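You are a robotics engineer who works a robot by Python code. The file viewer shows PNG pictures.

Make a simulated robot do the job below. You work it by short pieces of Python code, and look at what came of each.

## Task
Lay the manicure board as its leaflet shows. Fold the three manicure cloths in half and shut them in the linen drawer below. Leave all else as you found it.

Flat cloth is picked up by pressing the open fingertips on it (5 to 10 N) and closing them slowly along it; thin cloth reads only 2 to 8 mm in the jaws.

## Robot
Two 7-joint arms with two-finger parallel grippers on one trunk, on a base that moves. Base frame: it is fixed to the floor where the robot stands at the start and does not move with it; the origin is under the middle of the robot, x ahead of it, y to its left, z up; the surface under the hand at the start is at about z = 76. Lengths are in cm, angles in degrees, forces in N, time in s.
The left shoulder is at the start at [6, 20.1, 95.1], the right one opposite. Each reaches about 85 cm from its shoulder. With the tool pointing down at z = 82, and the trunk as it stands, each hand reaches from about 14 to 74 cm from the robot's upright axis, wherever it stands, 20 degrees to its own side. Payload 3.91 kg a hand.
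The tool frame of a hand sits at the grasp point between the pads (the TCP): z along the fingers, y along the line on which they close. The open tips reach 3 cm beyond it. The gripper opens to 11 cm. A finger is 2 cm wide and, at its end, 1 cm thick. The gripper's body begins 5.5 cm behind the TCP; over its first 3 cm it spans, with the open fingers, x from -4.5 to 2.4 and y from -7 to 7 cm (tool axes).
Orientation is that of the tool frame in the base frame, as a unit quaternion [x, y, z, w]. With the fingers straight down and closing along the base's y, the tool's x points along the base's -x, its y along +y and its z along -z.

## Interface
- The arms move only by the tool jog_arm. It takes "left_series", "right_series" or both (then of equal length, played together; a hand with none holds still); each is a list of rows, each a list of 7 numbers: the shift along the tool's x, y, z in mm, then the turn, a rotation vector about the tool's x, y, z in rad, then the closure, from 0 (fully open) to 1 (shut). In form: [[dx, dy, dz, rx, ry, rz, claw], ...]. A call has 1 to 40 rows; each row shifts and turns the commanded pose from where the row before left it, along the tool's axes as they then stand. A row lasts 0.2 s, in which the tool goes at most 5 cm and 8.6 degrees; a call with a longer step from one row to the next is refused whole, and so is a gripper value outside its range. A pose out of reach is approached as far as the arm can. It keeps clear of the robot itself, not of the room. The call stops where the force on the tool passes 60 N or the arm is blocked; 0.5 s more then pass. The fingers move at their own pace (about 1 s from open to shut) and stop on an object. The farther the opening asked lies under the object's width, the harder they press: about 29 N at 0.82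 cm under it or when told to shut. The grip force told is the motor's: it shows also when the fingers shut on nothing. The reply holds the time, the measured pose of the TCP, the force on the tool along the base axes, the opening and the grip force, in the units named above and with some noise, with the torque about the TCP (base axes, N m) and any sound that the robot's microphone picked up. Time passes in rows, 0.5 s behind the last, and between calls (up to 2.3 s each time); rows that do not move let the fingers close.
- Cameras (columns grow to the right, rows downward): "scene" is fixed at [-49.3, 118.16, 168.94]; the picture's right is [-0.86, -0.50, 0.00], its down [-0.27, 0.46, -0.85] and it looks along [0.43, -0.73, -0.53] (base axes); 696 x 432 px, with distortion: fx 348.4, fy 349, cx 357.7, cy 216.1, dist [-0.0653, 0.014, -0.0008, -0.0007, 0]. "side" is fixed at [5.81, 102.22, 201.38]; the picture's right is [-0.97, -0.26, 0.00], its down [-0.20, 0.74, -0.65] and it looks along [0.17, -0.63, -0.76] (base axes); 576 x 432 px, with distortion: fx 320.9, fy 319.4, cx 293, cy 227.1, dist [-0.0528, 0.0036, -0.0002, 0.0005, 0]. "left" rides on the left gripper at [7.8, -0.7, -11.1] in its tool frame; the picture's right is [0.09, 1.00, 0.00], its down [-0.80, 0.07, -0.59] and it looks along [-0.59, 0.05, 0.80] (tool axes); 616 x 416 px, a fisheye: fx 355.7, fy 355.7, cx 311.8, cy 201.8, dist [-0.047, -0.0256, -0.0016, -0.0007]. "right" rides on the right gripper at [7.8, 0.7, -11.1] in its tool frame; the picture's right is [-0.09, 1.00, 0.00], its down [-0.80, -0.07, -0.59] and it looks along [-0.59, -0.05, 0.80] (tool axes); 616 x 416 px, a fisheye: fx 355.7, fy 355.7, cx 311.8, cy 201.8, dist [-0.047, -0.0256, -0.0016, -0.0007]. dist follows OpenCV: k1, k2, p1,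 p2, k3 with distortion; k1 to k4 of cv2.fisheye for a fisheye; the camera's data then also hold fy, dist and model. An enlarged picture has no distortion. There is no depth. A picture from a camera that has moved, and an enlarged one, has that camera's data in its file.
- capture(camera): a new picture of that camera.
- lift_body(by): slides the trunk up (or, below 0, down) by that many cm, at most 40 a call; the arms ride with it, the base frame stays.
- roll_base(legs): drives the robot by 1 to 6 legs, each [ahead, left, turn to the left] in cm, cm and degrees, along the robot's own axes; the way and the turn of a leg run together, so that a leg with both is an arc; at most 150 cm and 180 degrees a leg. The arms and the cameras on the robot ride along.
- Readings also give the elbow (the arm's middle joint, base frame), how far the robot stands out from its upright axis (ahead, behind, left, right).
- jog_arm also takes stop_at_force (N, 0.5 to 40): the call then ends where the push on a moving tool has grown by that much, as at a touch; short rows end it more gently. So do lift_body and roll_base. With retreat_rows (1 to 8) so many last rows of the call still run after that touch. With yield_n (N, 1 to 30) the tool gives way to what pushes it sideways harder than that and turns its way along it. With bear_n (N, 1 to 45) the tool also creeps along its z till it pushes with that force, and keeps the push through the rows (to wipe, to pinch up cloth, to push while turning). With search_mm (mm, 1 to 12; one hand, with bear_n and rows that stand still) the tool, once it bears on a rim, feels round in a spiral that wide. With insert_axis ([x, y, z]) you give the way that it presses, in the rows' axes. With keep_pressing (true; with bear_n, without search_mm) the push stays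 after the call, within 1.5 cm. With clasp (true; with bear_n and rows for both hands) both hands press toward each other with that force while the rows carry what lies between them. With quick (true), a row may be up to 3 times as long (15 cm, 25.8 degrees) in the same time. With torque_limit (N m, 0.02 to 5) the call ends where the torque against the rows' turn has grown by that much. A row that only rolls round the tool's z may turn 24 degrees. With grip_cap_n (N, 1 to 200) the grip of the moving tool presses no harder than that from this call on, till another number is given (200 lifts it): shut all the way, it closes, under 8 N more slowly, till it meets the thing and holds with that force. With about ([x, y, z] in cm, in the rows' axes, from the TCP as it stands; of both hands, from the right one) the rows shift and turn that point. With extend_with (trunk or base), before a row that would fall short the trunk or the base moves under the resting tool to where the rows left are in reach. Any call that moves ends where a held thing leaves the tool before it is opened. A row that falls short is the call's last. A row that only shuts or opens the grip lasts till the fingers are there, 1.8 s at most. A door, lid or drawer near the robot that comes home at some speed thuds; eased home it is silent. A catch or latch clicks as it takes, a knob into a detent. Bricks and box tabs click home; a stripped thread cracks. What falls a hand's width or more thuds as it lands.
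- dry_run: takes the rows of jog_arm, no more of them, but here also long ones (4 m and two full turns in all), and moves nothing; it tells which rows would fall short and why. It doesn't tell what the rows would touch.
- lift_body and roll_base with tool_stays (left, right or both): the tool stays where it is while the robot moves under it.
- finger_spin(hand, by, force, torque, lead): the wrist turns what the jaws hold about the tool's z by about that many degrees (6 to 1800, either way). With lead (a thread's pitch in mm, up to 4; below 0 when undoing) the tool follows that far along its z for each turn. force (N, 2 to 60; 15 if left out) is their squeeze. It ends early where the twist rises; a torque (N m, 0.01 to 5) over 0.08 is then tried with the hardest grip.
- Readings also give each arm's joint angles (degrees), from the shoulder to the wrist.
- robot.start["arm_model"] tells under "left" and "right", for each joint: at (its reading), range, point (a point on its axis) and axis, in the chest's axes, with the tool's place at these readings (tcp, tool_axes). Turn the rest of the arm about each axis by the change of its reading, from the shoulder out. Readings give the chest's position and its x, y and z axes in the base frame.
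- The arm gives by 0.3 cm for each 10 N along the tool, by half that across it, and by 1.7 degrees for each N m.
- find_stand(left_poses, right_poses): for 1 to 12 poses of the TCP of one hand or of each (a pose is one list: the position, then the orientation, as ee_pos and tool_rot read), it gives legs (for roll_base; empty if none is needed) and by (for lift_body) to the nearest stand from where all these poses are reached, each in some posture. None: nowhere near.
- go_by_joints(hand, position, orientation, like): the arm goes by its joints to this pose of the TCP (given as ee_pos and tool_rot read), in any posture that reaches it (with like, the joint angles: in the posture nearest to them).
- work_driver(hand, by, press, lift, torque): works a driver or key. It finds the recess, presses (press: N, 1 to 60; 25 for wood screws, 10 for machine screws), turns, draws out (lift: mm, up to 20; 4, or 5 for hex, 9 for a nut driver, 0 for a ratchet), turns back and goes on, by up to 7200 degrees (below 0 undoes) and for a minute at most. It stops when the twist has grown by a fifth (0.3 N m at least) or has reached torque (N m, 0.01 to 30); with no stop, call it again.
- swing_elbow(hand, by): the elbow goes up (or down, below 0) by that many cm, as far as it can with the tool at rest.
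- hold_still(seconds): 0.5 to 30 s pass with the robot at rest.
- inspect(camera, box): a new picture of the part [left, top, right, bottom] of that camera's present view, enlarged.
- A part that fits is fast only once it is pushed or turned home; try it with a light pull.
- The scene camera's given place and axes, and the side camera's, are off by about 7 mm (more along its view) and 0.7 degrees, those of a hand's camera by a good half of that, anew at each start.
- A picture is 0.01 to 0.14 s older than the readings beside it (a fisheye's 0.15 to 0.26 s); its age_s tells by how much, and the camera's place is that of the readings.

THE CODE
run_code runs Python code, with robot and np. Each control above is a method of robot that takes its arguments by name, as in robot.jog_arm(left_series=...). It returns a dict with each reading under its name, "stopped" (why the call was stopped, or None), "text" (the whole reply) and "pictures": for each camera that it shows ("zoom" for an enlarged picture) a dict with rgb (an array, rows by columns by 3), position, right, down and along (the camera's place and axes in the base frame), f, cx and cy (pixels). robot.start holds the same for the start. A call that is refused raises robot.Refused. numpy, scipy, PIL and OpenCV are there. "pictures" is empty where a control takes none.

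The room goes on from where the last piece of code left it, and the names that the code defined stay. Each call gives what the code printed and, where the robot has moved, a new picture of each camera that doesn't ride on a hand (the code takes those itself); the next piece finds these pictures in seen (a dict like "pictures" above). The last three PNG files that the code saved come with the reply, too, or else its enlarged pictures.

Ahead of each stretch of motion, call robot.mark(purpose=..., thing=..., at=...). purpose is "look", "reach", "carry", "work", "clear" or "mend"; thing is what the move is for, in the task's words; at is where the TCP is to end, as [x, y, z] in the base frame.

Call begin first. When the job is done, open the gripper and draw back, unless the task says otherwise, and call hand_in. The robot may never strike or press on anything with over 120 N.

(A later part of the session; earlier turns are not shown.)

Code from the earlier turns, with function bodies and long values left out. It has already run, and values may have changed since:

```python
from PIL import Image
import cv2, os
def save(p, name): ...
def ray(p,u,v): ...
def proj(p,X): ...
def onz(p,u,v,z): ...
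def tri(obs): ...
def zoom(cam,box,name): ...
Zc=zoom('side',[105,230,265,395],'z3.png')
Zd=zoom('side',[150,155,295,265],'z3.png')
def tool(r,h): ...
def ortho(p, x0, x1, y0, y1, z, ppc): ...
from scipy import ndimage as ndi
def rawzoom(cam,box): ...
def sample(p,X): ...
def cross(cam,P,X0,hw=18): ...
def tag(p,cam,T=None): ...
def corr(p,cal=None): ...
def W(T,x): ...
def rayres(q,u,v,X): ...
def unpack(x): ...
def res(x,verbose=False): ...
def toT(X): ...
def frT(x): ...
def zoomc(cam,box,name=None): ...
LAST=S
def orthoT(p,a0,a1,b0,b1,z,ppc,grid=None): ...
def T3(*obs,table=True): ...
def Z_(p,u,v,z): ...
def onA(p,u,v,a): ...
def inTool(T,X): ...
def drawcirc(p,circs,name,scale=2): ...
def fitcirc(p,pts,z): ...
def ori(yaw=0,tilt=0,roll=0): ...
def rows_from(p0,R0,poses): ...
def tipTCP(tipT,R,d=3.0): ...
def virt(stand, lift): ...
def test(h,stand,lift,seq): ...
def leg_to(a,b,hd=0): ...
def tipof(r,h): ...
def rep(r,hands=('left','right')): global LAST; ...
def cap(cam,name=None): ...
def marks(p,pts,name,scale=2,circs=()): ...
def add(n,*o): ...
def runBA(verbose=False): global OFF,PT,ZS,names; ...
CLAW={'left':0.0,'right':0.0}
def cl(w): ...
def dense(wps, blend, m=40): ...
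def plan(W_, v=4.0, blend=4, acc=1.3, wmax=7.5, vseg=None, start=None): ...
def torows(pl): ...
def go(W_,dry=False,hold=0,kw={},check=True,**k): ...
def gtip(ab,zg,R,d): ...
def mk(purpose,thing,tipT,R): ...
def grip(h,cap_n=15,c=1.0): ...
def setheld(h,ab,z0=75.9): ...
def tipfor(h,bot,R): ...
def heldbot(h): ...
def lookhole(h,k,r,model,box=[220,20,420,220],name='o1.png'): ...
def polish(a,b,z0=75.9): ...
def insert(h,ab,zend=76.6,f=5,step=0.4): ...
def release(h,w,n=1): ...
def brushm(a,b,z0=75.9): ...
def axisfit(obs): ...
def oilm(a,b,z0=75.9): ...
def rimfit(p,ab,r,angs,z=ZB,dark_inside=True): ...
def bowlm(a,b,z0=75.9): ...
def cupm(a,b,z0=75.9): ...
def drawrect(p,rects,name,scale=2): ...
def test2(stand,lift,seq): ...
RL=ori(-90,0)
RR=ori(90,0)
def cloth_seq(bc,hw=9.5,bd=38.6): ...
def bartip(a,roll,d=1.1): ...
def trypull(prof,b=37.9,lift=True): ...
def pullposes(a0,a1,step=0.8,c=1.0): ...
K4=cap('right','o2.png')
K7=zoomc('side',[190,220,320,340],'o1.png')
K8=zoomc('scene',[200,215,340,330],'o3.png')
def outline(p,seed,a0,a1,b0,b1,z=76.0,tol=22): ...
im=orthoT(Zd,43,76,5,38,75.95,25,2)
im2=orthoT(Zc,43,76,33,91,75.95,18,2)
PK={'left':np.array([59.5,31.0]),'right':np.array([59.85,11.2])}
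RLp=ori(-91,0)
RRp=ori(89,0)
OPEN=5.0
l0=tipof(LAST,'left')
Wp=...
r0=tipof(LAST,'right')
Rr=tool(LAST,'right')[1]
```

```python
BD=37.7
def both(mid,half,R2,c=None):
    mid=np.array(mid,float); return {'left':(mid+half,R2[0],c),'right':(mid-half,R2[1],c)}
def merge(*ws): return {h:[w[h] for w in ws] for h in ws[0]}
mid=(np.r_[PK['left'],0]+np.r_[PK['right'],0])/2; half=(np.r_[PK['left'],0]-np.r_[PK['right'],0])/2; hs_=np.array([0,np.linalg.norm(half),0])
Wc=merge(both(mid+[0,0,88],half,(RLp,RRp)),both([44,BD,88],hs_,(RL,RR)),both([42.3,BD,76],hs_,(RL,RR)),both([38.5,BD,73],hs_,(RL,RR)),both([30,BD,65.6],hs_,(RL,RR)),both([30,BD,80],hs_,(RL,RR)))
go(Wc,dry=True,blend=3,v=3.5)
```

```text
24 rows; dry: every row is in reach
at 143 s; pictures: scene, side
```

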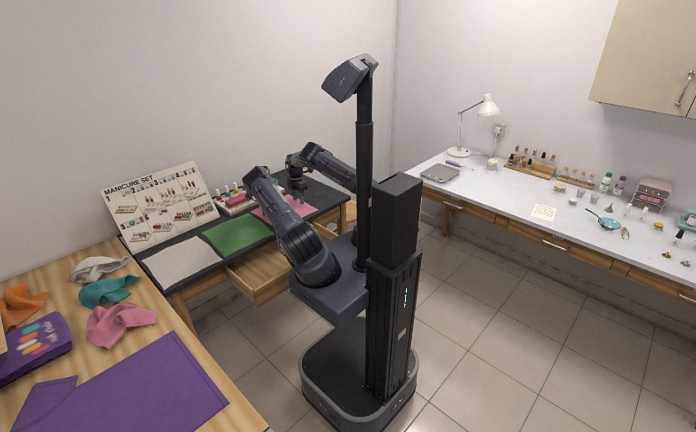

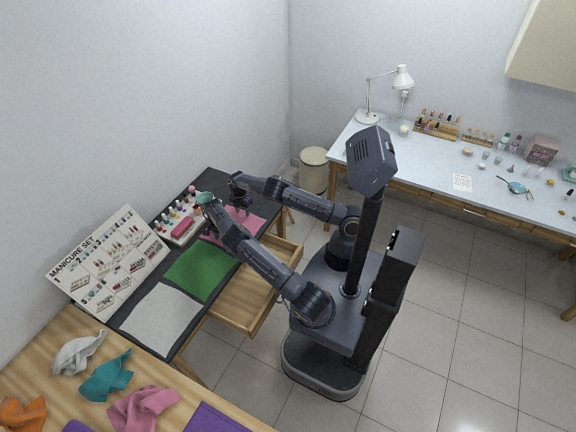

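```python
def pinch(hands=('left','right'),zc=76.2,f=7,n=12):
    ser={}
    for h in hands:
        dz=max(0,(tipof(LAST,h)[2]-zc))*10; c0=CLAW[h]
        ser[h+'_series']=[[0,0,float(dz/2),0,0,0,c0]]*2+[[0,0,0,0,0,0,c0]]*5+[[0,0,0,0,0,0,float(c)] for c in np.linspace(c0,1,n+1)[1:]]+[[0,0,0,0,0,0,1.0]]*2
    r=robot.jog_arm(**ser,bear_n=f)
    for h in hands: CLAW[h]=1.0
    return rep(r,hands)
mk('work','pink manicure cloth',np.r_[PK['right'],76],RRp)
pinch()
M1=cap('left','o1.png'); M2=cap('right','o2.png'); M3=zoomc('side',[190,185,280,260],'o3.png')
```

```text
t 152.3 stopped None base [-3.55 33.19] -0.16 chest z 101.95
  left tip [59.52 30.86 76.2 ] F [-3.28  0.05  7.3 ] w 0.45 g 4.5 q [-15.4, 80.3, 12.5, 40.0, -33.5, 70.1, -58.0] elbow [ 34.62  46.87 110.3 ]
  right tip [60.08 11.23 76.11] F [2.35 0.99 6.4 ] w 0.28 g 4.9 q [-20.5, 77.4, -59.7, 55.8, -137.8, -64.8, 69.9] elbow [ 33.31  21.29 112.9 ]
  >> left joints allow a turn about the tool's z of: [120.0, -250.0] | right joints allow a turn about the tool's z of: [110.0, -250.0]
at 152 s; pictures: scene, side, o1.png, o2.png, o3.png
```

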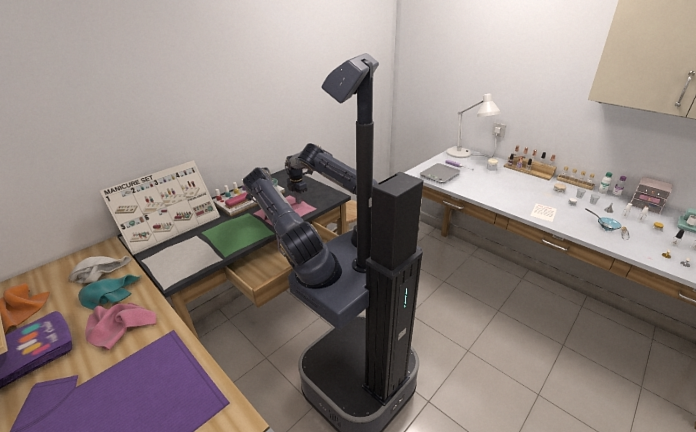

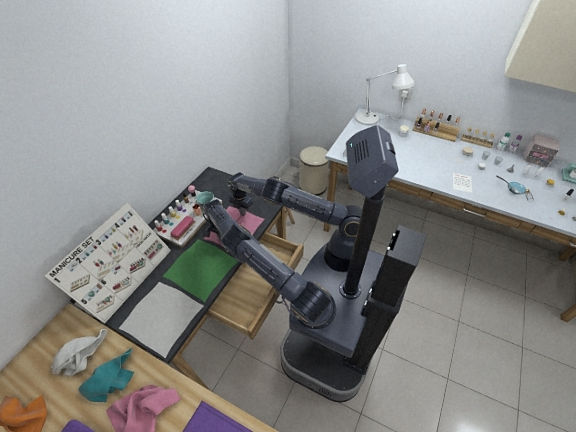

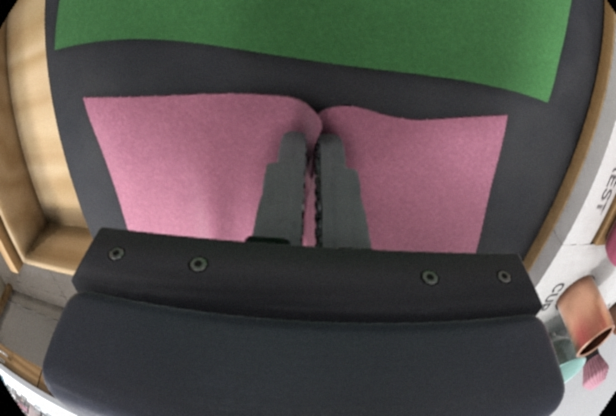

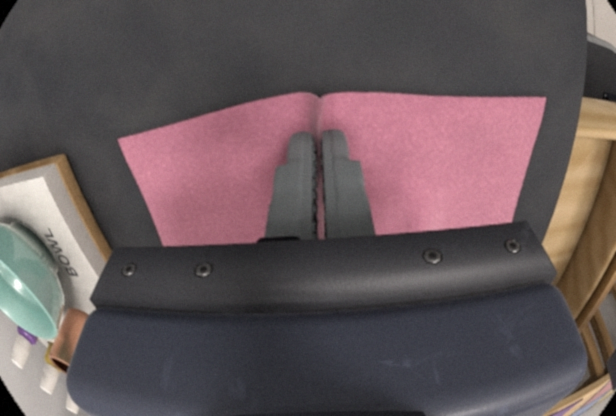

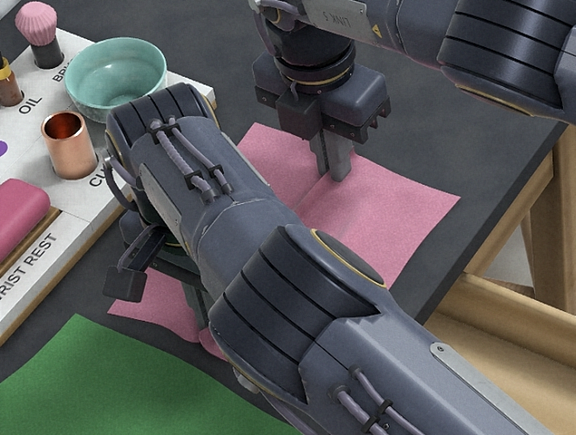

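```python
print('left',Z_(M1,84,97,76.05),Z_(M1,506,116,76.05),tipof(LAST,'left')); print('right',Z_(M2,545,97,76.05),Z_(M2,119,140,76.05),tipof(LAST,'right'))
zoomc('left',[250,80,390,220],'o1.png'); zoomc('right',[250,80,390,220],'o2.png');
```

```text
left [47.89 33.71 76.05] [68.78 33.79 76.05] [59.52 30.86 76.2 ]
right [48.55  8.85 76.05] [70.13  9.41 76.05] [60.08 11.23 76.11]
at 152 s; pictures: o1.png, o2.png
```

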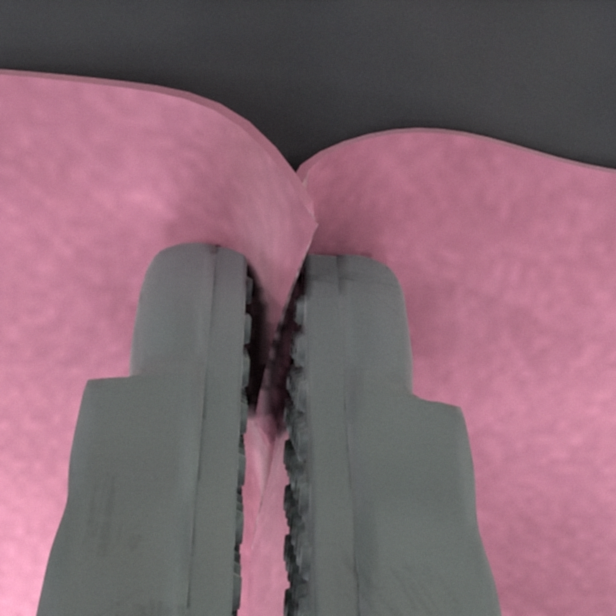

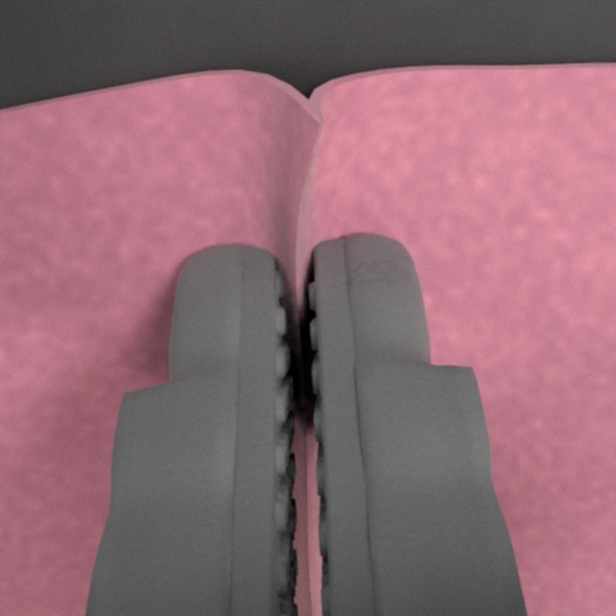

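```python
mid=(tipof(LAST,'left')+tipof(LAST,'right'))/2; half=(tipof(LAST,'left')-tipof(LAST,'right'))/2; half[2]=0; mid[2]=0
mk('work','pink manicure cloth',mid-half+[0,0,89],RRp)
go(merge(both(mid+[0,0,89],half,(RLp,RRp))),v=2.0,hold=2)
M1=cap('left','o1.png'); M2=cap('right','o2.png'); M3=zoomc('scene',[240,170,330,240],'o3.png')
```

```text
11 rows
t 155.2 stopped None base [-3.55 33.19] -0.16 chest z 101.95
  left tip [59.44 30.86 88.67] F [ 0.22 -0.57 -0.2 ] w 0.24 g 29.0 q [-19.3, 71.0, 13.5, 36.4, -31.1, 83.3, -59.6] elbow [ 32.64  47.08 115.9 ]
  right tip [59.98 11.14 88.63] F [0.35 0.79 0.2 ] w 0.24 g 4.6 q [-25.1, 67.6, -65.1, 52.8, -141.6, -78.3, 72.1] elbow [ 30.71  21.07 118.6 ]
  >> left joints allow a turn about the tool's z of: [110.0, -240.0] | right joints allow a turn about the tool's z of: [100.0, -250.0]
at 155 s; pictures: scene, side, o1.png, o2.png, o3.png
```

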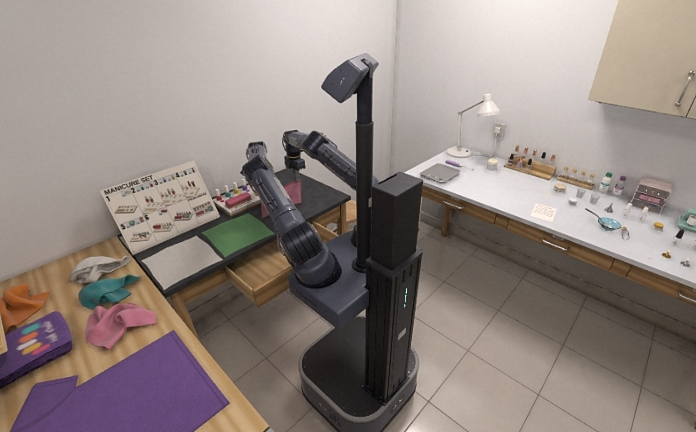

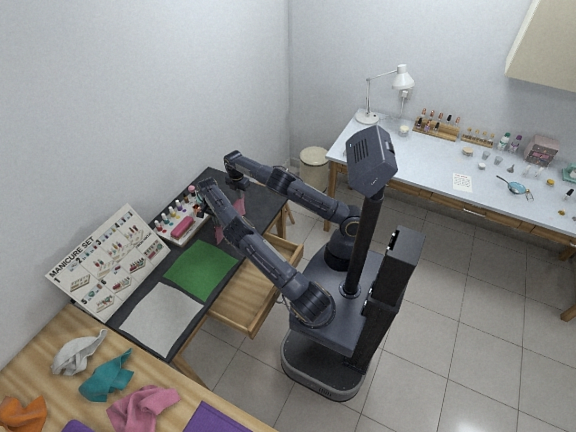

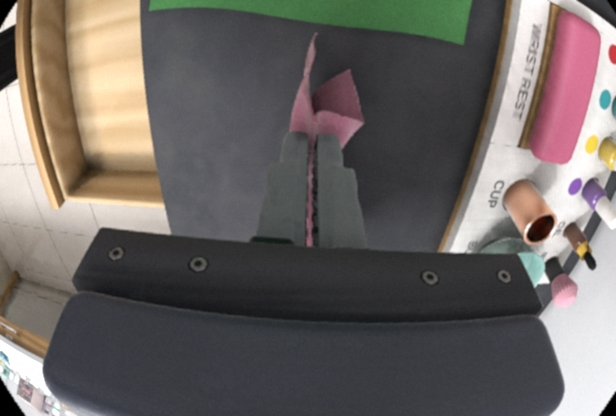

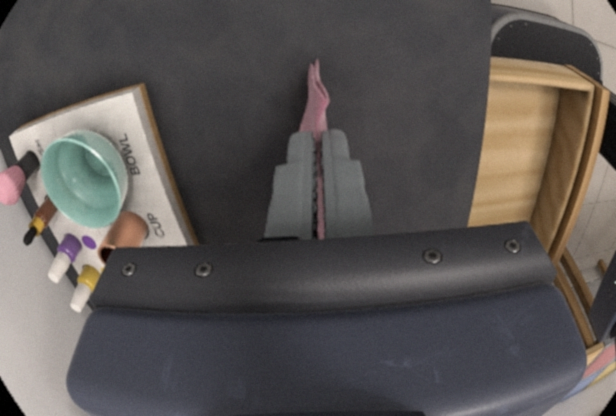

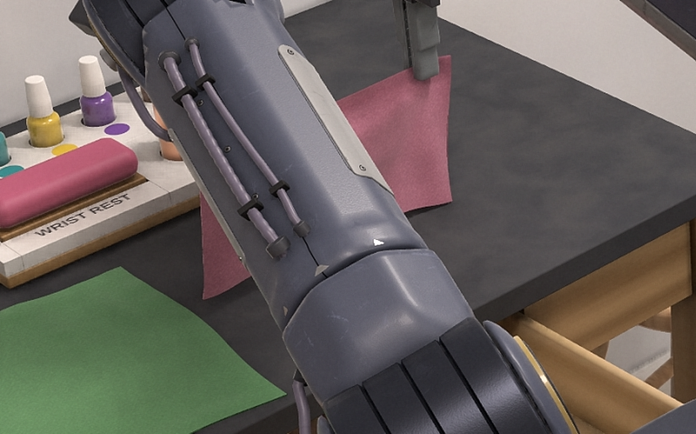

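```python
N1=zoomc('left',[250,20,390,160],'o1.png'); N2=zoomc('right',[250,30,390,170],'o2.png'); N3=zoomc('side',[200,185,260,255],'o3.png')
print(onA(M3,451,203,59.8),onA(M3,451,56,59.9),onA(M3,203,299,59.4))
```

```text
[59.8   9.69 75.6 ] [59.9   8.04 89.03] [59.4  34.69 77.78]
at 157 s; pictures: o1.png, o2.png, o3.png
```

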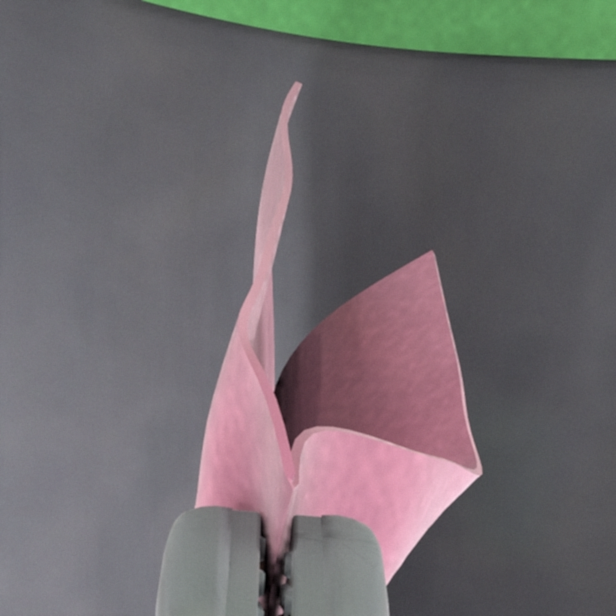

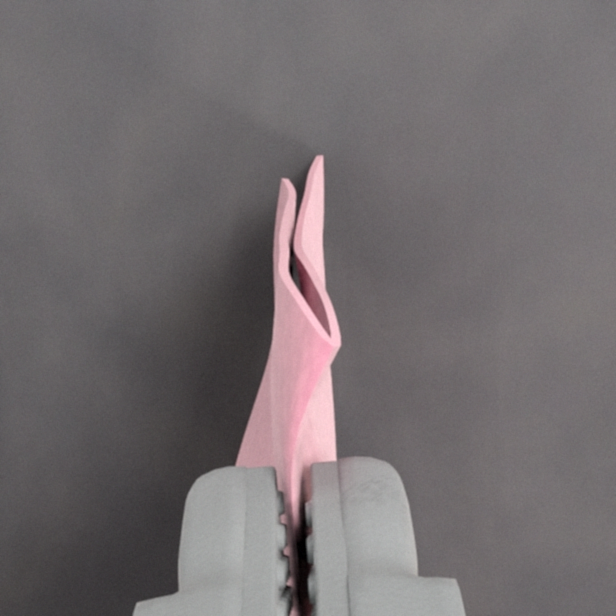

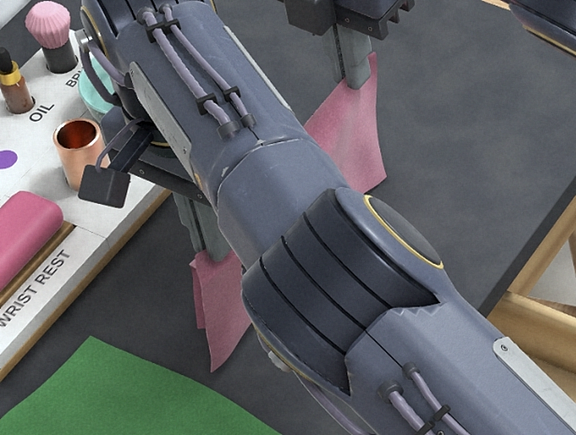

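```python
print('R near',T3((N2,320,157),(N3,386,177),(M3,451,203)),'R top',T3((N2,338,347),(N3,377,53),(M3,451,56)))
print('L near',T3((N1,298,85),(N3,212,372),(M3,203,299)),'L far',T3((N1,433,251),(N3,197,328)),'kink',T3((N1,481,471),(N3,193,260)))
Q1=zoomc('scene',[272,170,312,210],'o1.png'); Q2=zoomc('side',[205,215,235,250],'o2.png')
```

```text
R near (array([59.37,  9.95, 75.97]), [0.06, 0.12, 0.09]) R top (array([59.33,  8.5 , 89.44]), [0.13, 0.09, 0.06])
L near (array([59.52, 34.55, 77.65]), [0.04, 0.1, 0.06]) L far (array([62.03, 32.39, 79.25]), [0.02, 0.02]) kink (array([62.23, 30.9 , 85.53]), [0.25, 0.25])
at 157 s; pictures: o1.png, o2.png
```

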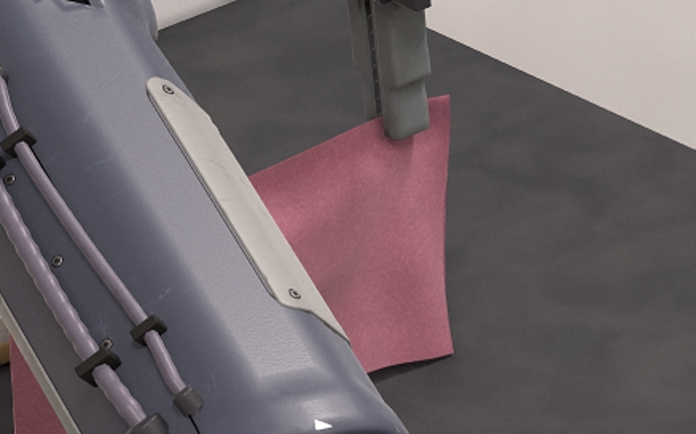

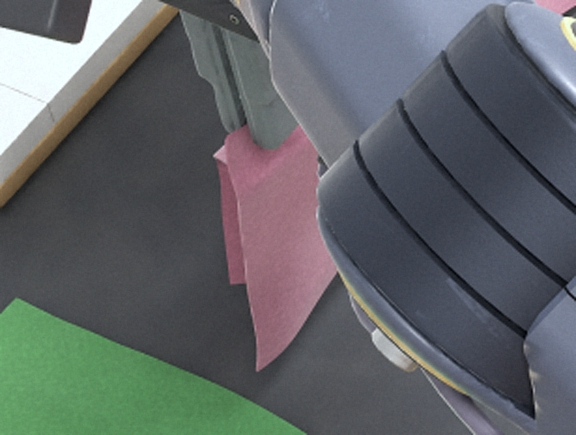

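```python
Q1=zoomc('right',[480,40,616,260],'o1.png'); Q2=zoomc('left',[10,0,170,220],'o2.png'); Q3=zoomc('side',[205,225,315,340],'o3.png')
```

```text
at 157 s; pictures: o1.png, o2.png, o3.png
```

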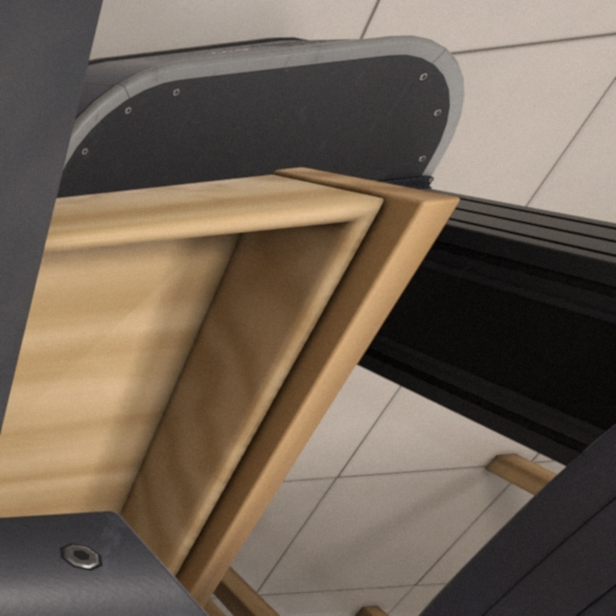

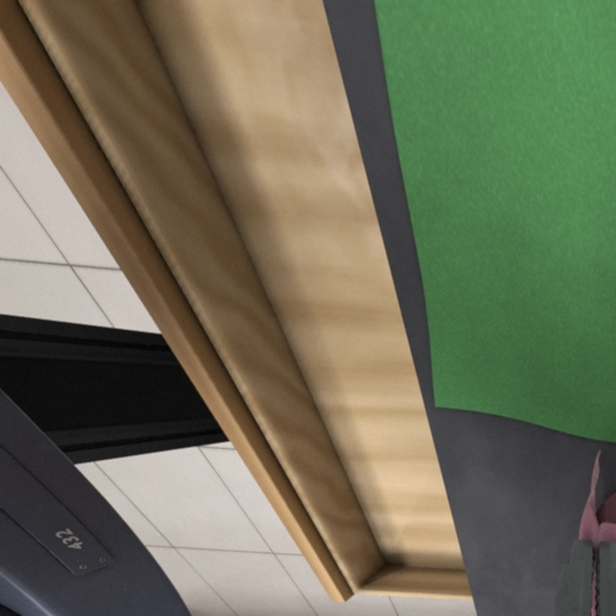

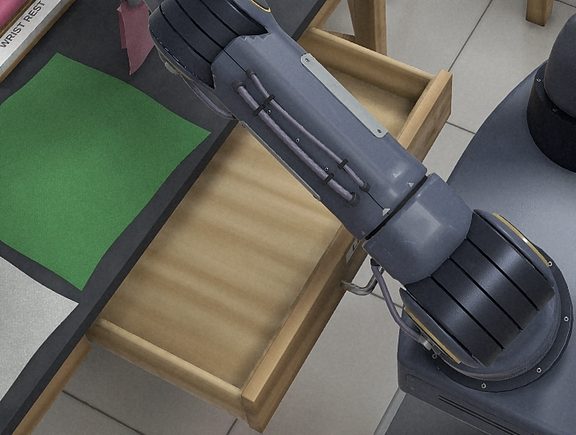

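```python
print('floor corner',T3((Q2,385,563),(Q3,408,113)))
print('inner top corner',T3((Q1,359,219),(Q2,361,586),(Q3,418,97)))
print('panel top outer',T3((Q1,459,199),(Q2,344,602),(Q3,452,72)))
for a in (26.5,27,27.5): print(a,onA(Q1,240,236,a),onA(Q1,122,511,a),onA(Q2,385,563,a),onA(Q2,230,210,a),'top',onA(Q1,290,340,a),onA(Q2,160,225,a))
def onB(p,u,v,b):
    o,d=ray(corr(p),u,v); o=toT(o); d=toT(d); return o+d*(b-o[1])/d[1]
for z in (64.5,65,65.5): print(z,Z_(Q2,420,567,z),Z_(Q3,370,83,z),Z_(Q2,230,210,z),Z_(Q3,262,358,z))
```

```text
floor corner (array([28.71, 16.13, 66.46]), [0.65, 0.65])
inner top corner (array([27.04, 14.63, 70.44]), [1.05, 0.7, 1.61])
panel top outer (array([24.61, 12.37, 72.67]), [0.51, 0.61, 0.31])
26.5 [26.5  16.38 64.01] [26.5  39.94 64.06] [26.5  13.89 64.16] [26.5  48.92 63.92] top [26.5  20.72 70.69] [26.5  46.12 70.65]
27 [27.   16.18 64.6 ] [27.   39.39 64.65] [27.   14.27 64.76] [27.   48.76 64.52] top [27.   20.46 71.18] [27.   46.   71.15]
27.5 [27.5  15.99 65.19] [27.5  38.84 65.24] [27.5  14.66 65.36] [27.5  48.6  65.12] top [27.5  20.2  71.66] [27.5  45.89 71.65]
64.5 [32.15 13.73 64.5 ] [36.34 13.5  64.5 ] [26.98 48.77 64.5 ] [28.63 55.15 64.5 ]
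65 [32.5  14.05 65.  ] [36.16 13.82 65.  ] [27.4  48.63 65.  ] [28.47 55.31 65.  ]
65.5 [32.85 14.38 65.5 ] [35.97 14.14 65.5 ] [27.82 48.5  65.5 ] [28.31 55.48 65.5 ]
at 157 s; pictures: none, as the robot has not moved
```

```python
hs_=np.array([0,np.linalg.norm(half)-0.15,0]); RR2=(RL,RR)
Wc=merge(both(mid+[-2,1.5,90.5],half*0.99,(RLp,RRp)),both([43.6,BD,90],hs_,RR2),both([43.3,BD,78.3],hs_,RR2),both([41,BD,76.7],hs_,RR2),both([30.5,BD,65.9],hs_,RR2))
mk('carry','pink manicure cloth',np.array([30.5,BD,65.9])-hs_,RR)
go(Wc,blend=[0,2,4,1.2,1.2,0],v=3.0,vseg=[3,3,2,1.3,1.3],acc=0.8)
M1=cap('left','o1.png'); M2=cap('right','o2.png'); M3=zoomc('side',[205,225,315,340],'o3.png')
```

```text
31 rows
t 163.9 stopped None base [-3.55 33.19] -0.16 chest z 101.99
  left tip [30.43 47.64 66.01] F [ 0.41 -0.02  0.3 ] w 0.24 g 29.0 q [-22.5, 62.1, -21.5, 123.2, -54.9, 1.2, -23.7] elbow [ 30.11  47.99 120.8 ]
  right tip [30.43 28.14 66.08] F [0.35 0.28 0.3 ] w 0.24 g 4.9 q [-50.3, 73.4, -32.7, 116.8, -111.7, -16.2, 57.3] elbow [ 23.15  33.1  119.6 ]
  >> left joints allow a turn about the tool's z of: [250.0, -300.0] | right joints allow a turn about the tool's z of: [100.0, -270.0]
at 164 s; pictures: scene, side, o1.png, o2.png, o3.png
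```

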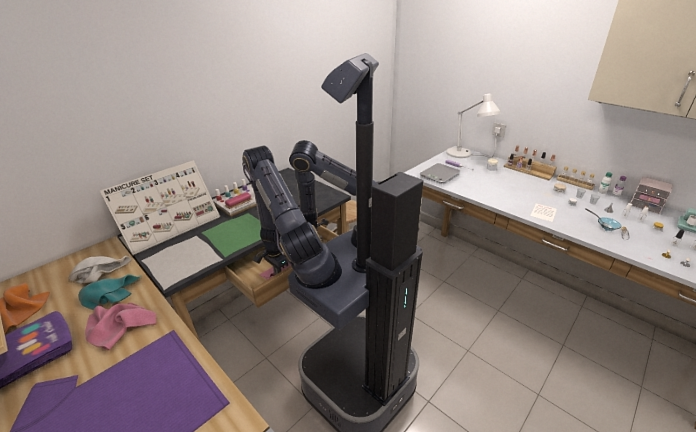

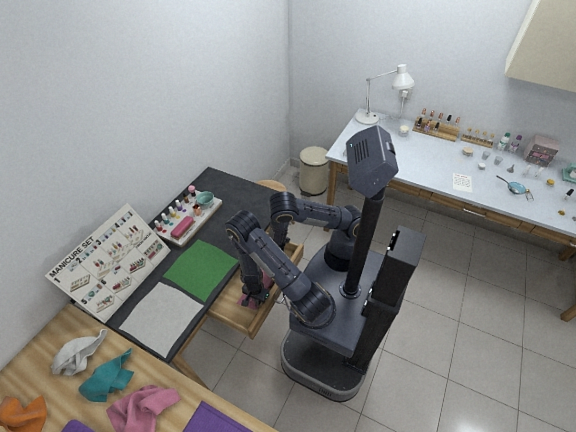

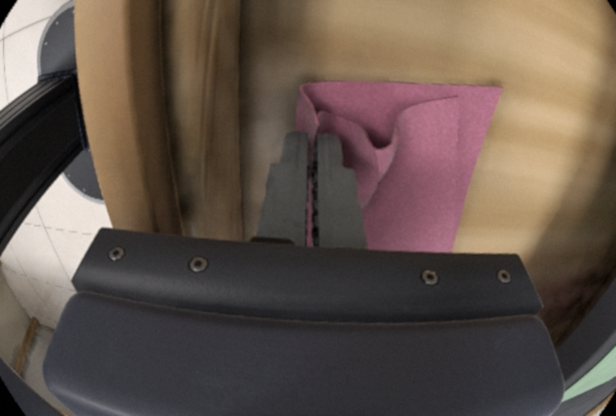

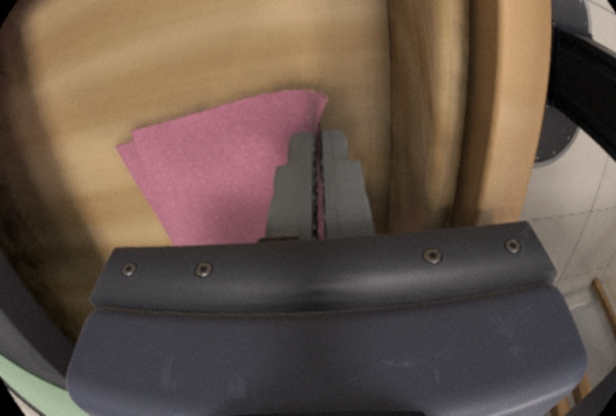

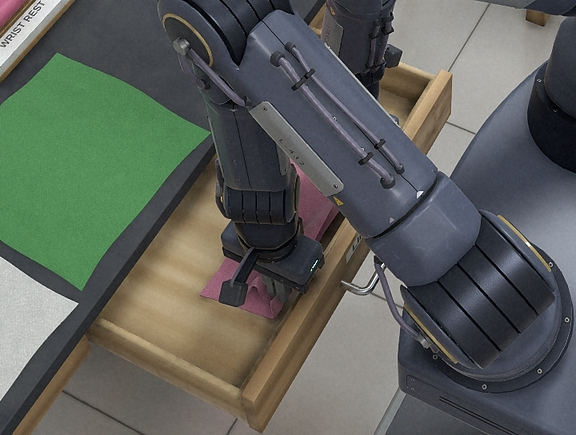

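```python
def release2(w):
    r=robot.jog_arm(left_series=[[0,0,0,0,0,0,cl(w)]],right_series=[[0,0,0,0,0,0,cl(w)]]); CLAW['left']=CLAW['right']=cl(w); return rep(r)
mk('clear','pink manicure cloth',np.array([33,BD,80])-hs_,RR)
release2(2.6)
go(merge(both([30.6,BD,72],hs_,RR2),both([34,BD,80],hs_,RR2,cl(4))),blend=3,v=3)
M1=cap('left','o1.png'); M2=cap('right','o2.png'); M3=zoomc('side',[205,225,315,340],'o3.png')
```

```text
t 164.7 stopped None base [-3.55 33.19] -0.16 chest z 101.99
  left tip [30.45 47.56 66.  ] F [0.18 0.14 0.2 ] w 2.62 g 0.1 q [-22.3, 62.1, -21.3, 123.1, -54.8, 1.4, -23.7] elbow [ 30.11  47.99 120.8 ]
  right tip [30.43 28.1  66.03] F [0.45 0.3  0.2 ] w 2.55 g 0.1 q [-50.2, 73.5, -32.7, 116.7, -111.7, -16.3, 57.2] elbow [ 23.15  33.1  119.6 ]
  >> left joints allow a turn about the tool's z of: [250.0, -300.0] | right joints allow a turn about the tool's z of: [100.0, -270.0]
8 rows
t 167.1 stopped None base [-3.55 33.19] -0.16 chest z 101.92
  left tip [33.96 47.41 80.02] F [-0.12  0.08 -0.1 ] w 4.03 g 0.1 q [-7.2, 34.4, 4.7, 121.3, -40.9, 35.8, -42.7] elbow [ 21.51  60.63 129.  ]
  right tip [34.02 27.99 80.07] F [0.59 0.12 0.4 ] w 4.06 g 0.1 q [-68.4, 61.6, -57.8, 115.3, -132.1, -42.9, 74.4] elbow [ 13.38  33.45 126.5 ]
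  >> left joints allow a turn about the tool's z of: [150.0, -220.0] | right joints allow a turn about the tool's z of: [110.0, -270.0]
at 167 s; pictures: scene, side, o1.png, o2.png, o3.png
```

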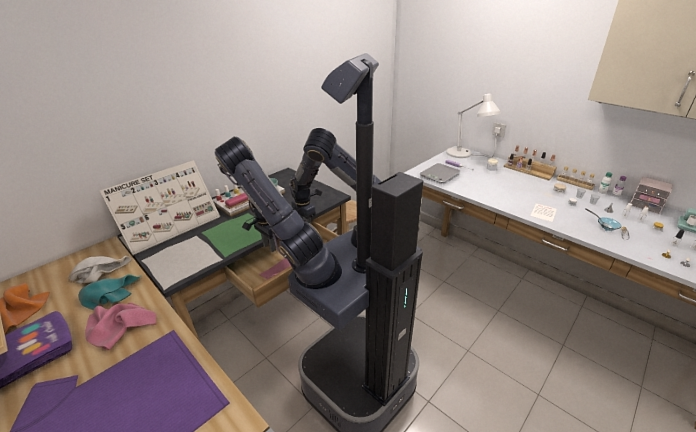

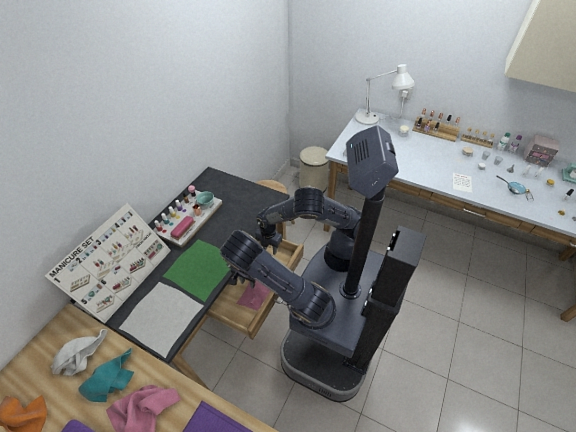

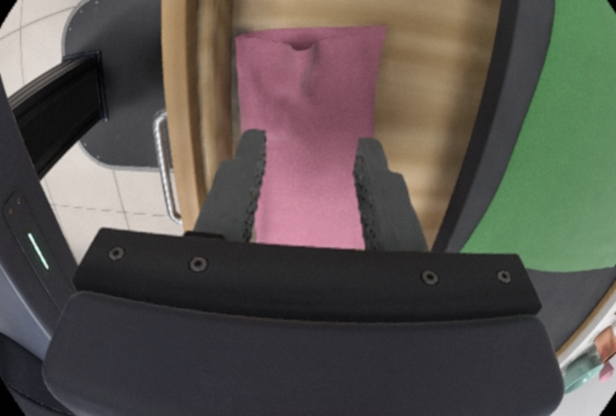

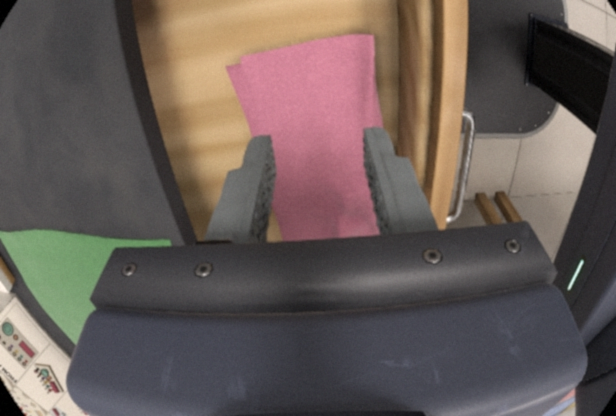

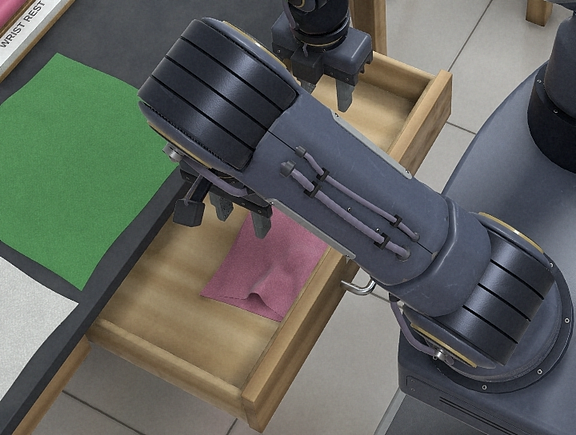

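```python
N1=zoomc('left',[215,0,405,150],'o3.png'); N2=zoomc('right',[205,0,405,160])
orthoT(N1,24,46,36,56,65.1,35,2).save('o1.png'); orthoT(N2,24,46,20,40,65.1,35,2).save('o2.png')
N3=zoomc('side',[236,282,272,316])
print(Z_(M1,387,25,65),Z_(M1,356,28,65.2),Z_(M1,236,38,65.3),Z_(M2,226,67,65),Z_(M2,242,56,65.2),Z_(M2,373,35,65.3))
print(T3((M1,303,49),(M3,256,293)),T3((M1,387,25),(M3,201,295)))
```

```text
[39.66 52.   65.  ] [37.12 51.38 65.2 ] [27.42 49.9  65.3 ] [41.76 27.19 65.  ] [40.17 26.37 65.2 ] [29.23 25.45 65.3 ]
(array([32.95, 49.3 , 66.79]), [0.16, 0.16]) (array([39.47, 51.94, 65.27]), [0.16, 0.16])
at 167 s; pictures: o3.png, o1.png, o2.png
```

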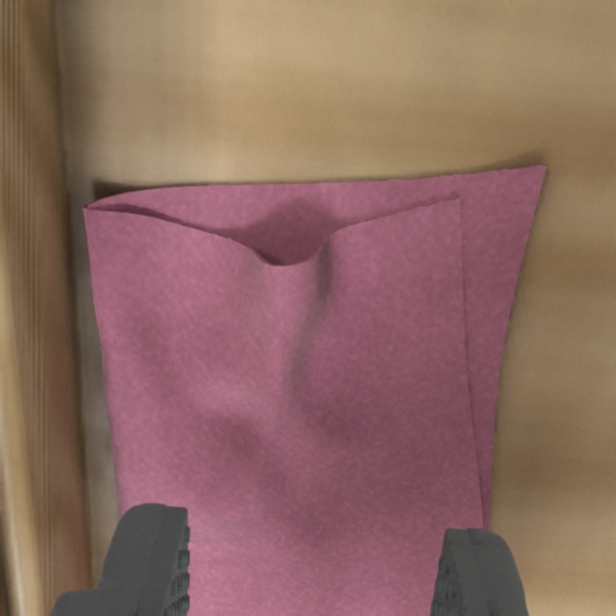

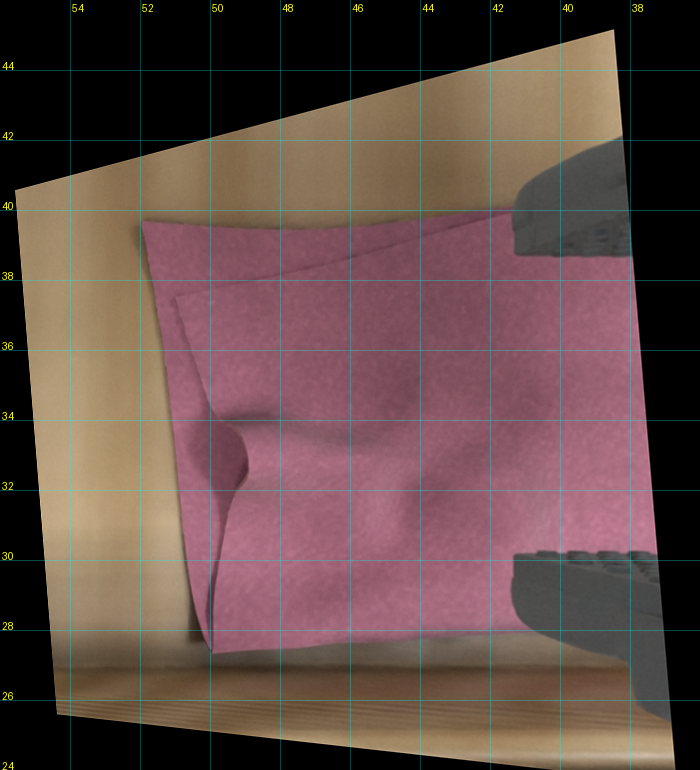

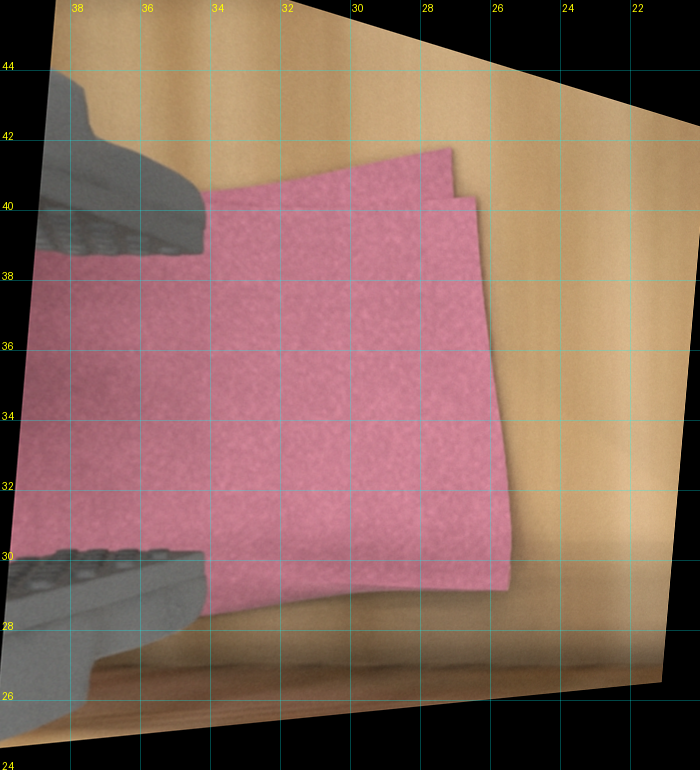

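```python
print('green fr',Z_(M2,171,240,76.05),Z_(M3,211,131,76.05),'fl',Z_(M3,82,290,76.05),'br',Z_(M3,56,54,76.05))
PK={'left':np.array([59.7,58.6]),'right':np.array([58.85,37.7])}; RLp=ori(-93,0); RRp=ori(87,0)
mid=np.r_[(PK['left']+PK['right'])/2,0]; half=np.r_[(PK['left']-PK['right'])/2,0]; hs_=np.array([0,np.linalg.norm(half)-0.2,0]); BD2=38.0
Wa=merge(both(mid+[-3,-1,82],half,(RLp,RRp),cl(OPEN)),both(mid+[0,0,77.0],half,(RLp,RRp),cl(OPEN)))
Wc=merge(both(mid+[0,0,89],half,(RLp,RRp)),both([43.6,BD2,90],hs_,RR2),both([43.3,BD2,78.3],hs_,RR2),both([31.5,BD2,66.9],hs_,RR2),both([32,BD2,80],hs_,RR2))
go({h:Wa[h]+Wc[h] for h in Wa},dry=True,blend=2)
```

```text
green fr [45.8  36.64 76.05] [46.25 36.4  76.05] fl [47.42 61.27 76.05] br [71.16 35.31 76.05]
28 rows; dry: every row is in reach
at 167 s; pictures: scene, side
```

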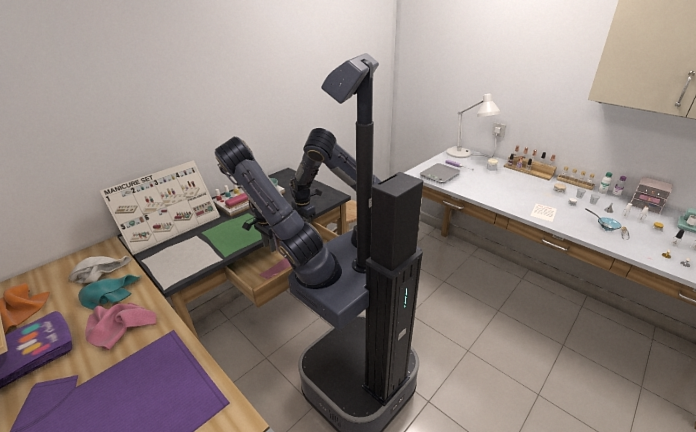

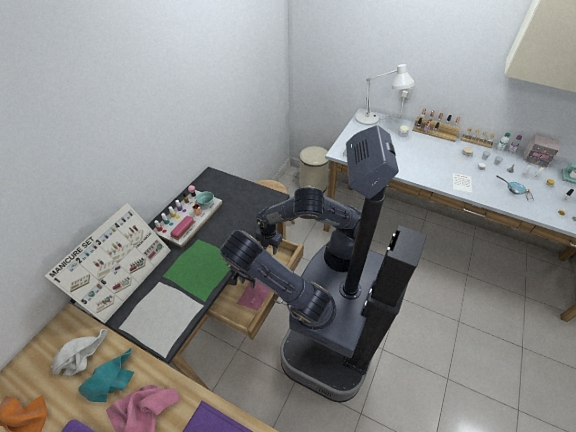

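```python
PK={'left':np.array([59.65,58.6]),'right':np.array([58.6,37.8])}
mid=np.r_[(PK['left']+PK['right'])/2,0]; half=np.r_[(PK['left']-PK['right'])/2,0]
mk('reach','green manicure cloth',np.r_[PK['right'],76],RRp)
go(merge(both(mid+[-2,-0.7,82],half,(RLp,RRp),cl(OPEN)),both(mid+[0,0,77.0],half,(RLp,RRp),cl(OPEN))),blend=4,hold=1)
M1=cap('left','o1.png'); M2=cap('right','o2.png')
for h in ('left','right'): print(h,toT(tool(LAST,h)[1].apply([0,0,1]))*57.3)
```

```text
13 rows
t 170.6 stopped None base [-3.55 33.19] -0.16 chest z 101.92
  left tip [59.65 58.67 77.03] F [0.  0.  0.1] w 5.04 g 0.0 q [10.1, 62.1, 10.0, 57.6, -32.9, 62.4, -82.4] elbow [ 31.93  63.57 115.  ]
  right tip [58.56 37.86 77.05] F [ 0.45 -0.21  0.1 ] w 5.04 g 0.0 q [-39.1, 89.6, -59.9, 40.0, -134.9, -73.5, 102.0] elbow [ 28.7   32.91 109.5 ]
  >> left joints allow a turn about the tool's z of: [100.0, -290.0] | right joints allow a turn about the tool's z of: [70.0, -280.0]
left [  0.32   0.02 -57.3 ]
right [  0.07   0.09 -57.3 ]
at 171 s; pictures: scene, side, o1.png, o2.png
```

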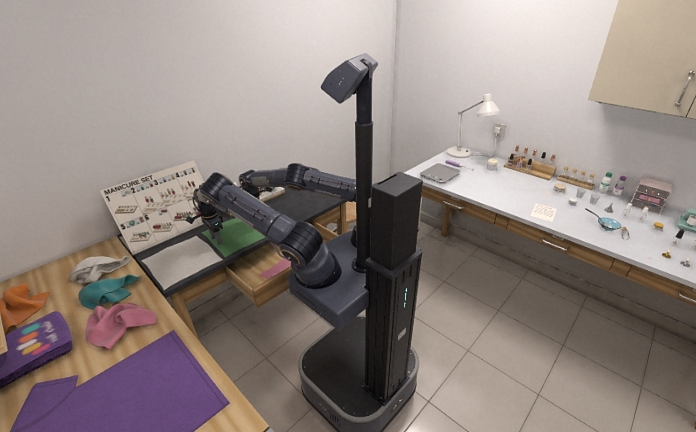

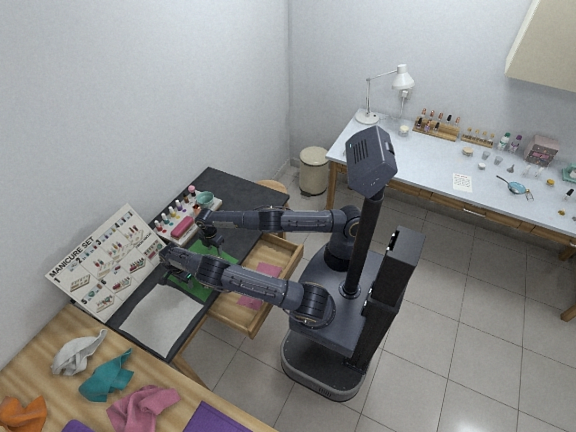

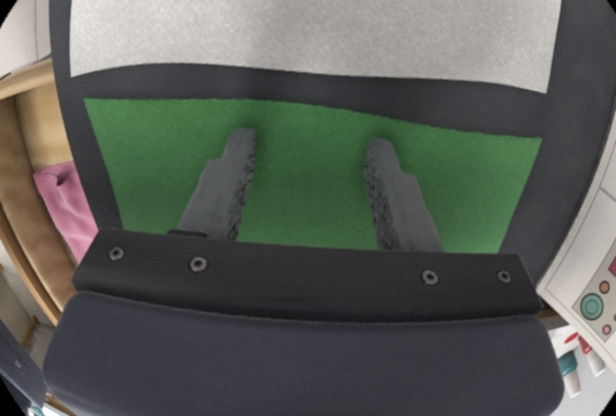

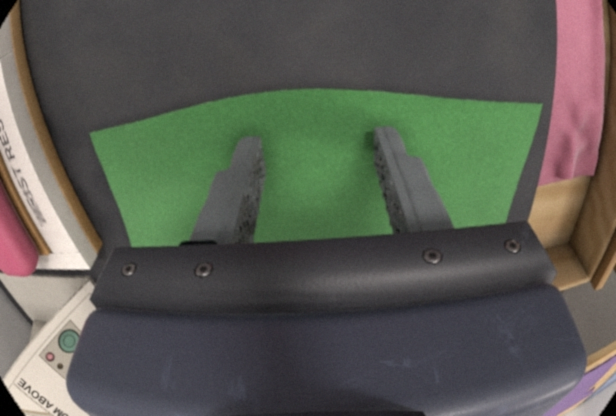

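```python
print('left',Z_(M1,84,99,76.05),Z_(M1,542,138,76.05)); print('right',Z_(M2,542,104,76.05),Z_(M2,90,133,76.05))
def pinch(hands=('left','right'),zc=76.25,f=7,n=9):
    ser={}
    for h in hands:
        dz=max(0,(tipof(LAST,h)[2]-zc))*10; c0=CLAW[h]
        ser[h+'_series']=[[0,0,float(dz/2),0,0,0,c0]]*2+[[0,0,0,0,0,0,c0]]*4+[[0,0,0,0,0,0,float(c)] for c in np.linspace(c0,cl(1.4),n+1)[1:]]+[[0,0,0,0,0,0,1.0]]*3
    r=robot.jog_arm(**ser,bear_n=f)
    for h in hands: CLAW[h]=1.0
    return rep(r,hands)
mk('work','green manicure cloth',np.r_[PK['right'],76],RRp)
pinch()
M1=cap('left','o1.png'); M2=cap('right','o2.png')
a=zoomc('left',[250,80,390,220]); b=zoomc('right',[250,80,390,220]); Image.fromarray(np.hstack([a['rgb'],b['rgb']]).astype(np.uint8)).save('o3.png')
```

```text
left [47.46 61.55 76.05] [72.56 60.03 76.05]
right [46.35 36.67 76.05] [71.04 35.15 76.05]
t 179.3 stopped None base [-3.55 33.19] -0.16 chest z 101.92
  left tip [59.56 58.63 76.2 ] F [-2.  -0.2  6.5] w 0.63 g 3.6 q [10.1, 63.1, 9.6, 57.2, -33.1, 61.8, -82.0] elbow [ 32.26  63.44 114.5 ]
  right tip [58.56 38.   76.11] F [-1.3   0.86  8.1 ] w 0.45 g 3.7 q [-38.5, 90.7, -60.0, 39.3, -134.2, -73.0, 102.1] elbow [ 28.89  32.95 108.8 ]
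  >> left joints allow a turn about the tool's z of: [100.0, -290.0] | right joints allow a turn about the tool's z of: [70.0, -280.0]
at 179 s; pictures: scene, side, o1.png, o2.png, o3.png
```

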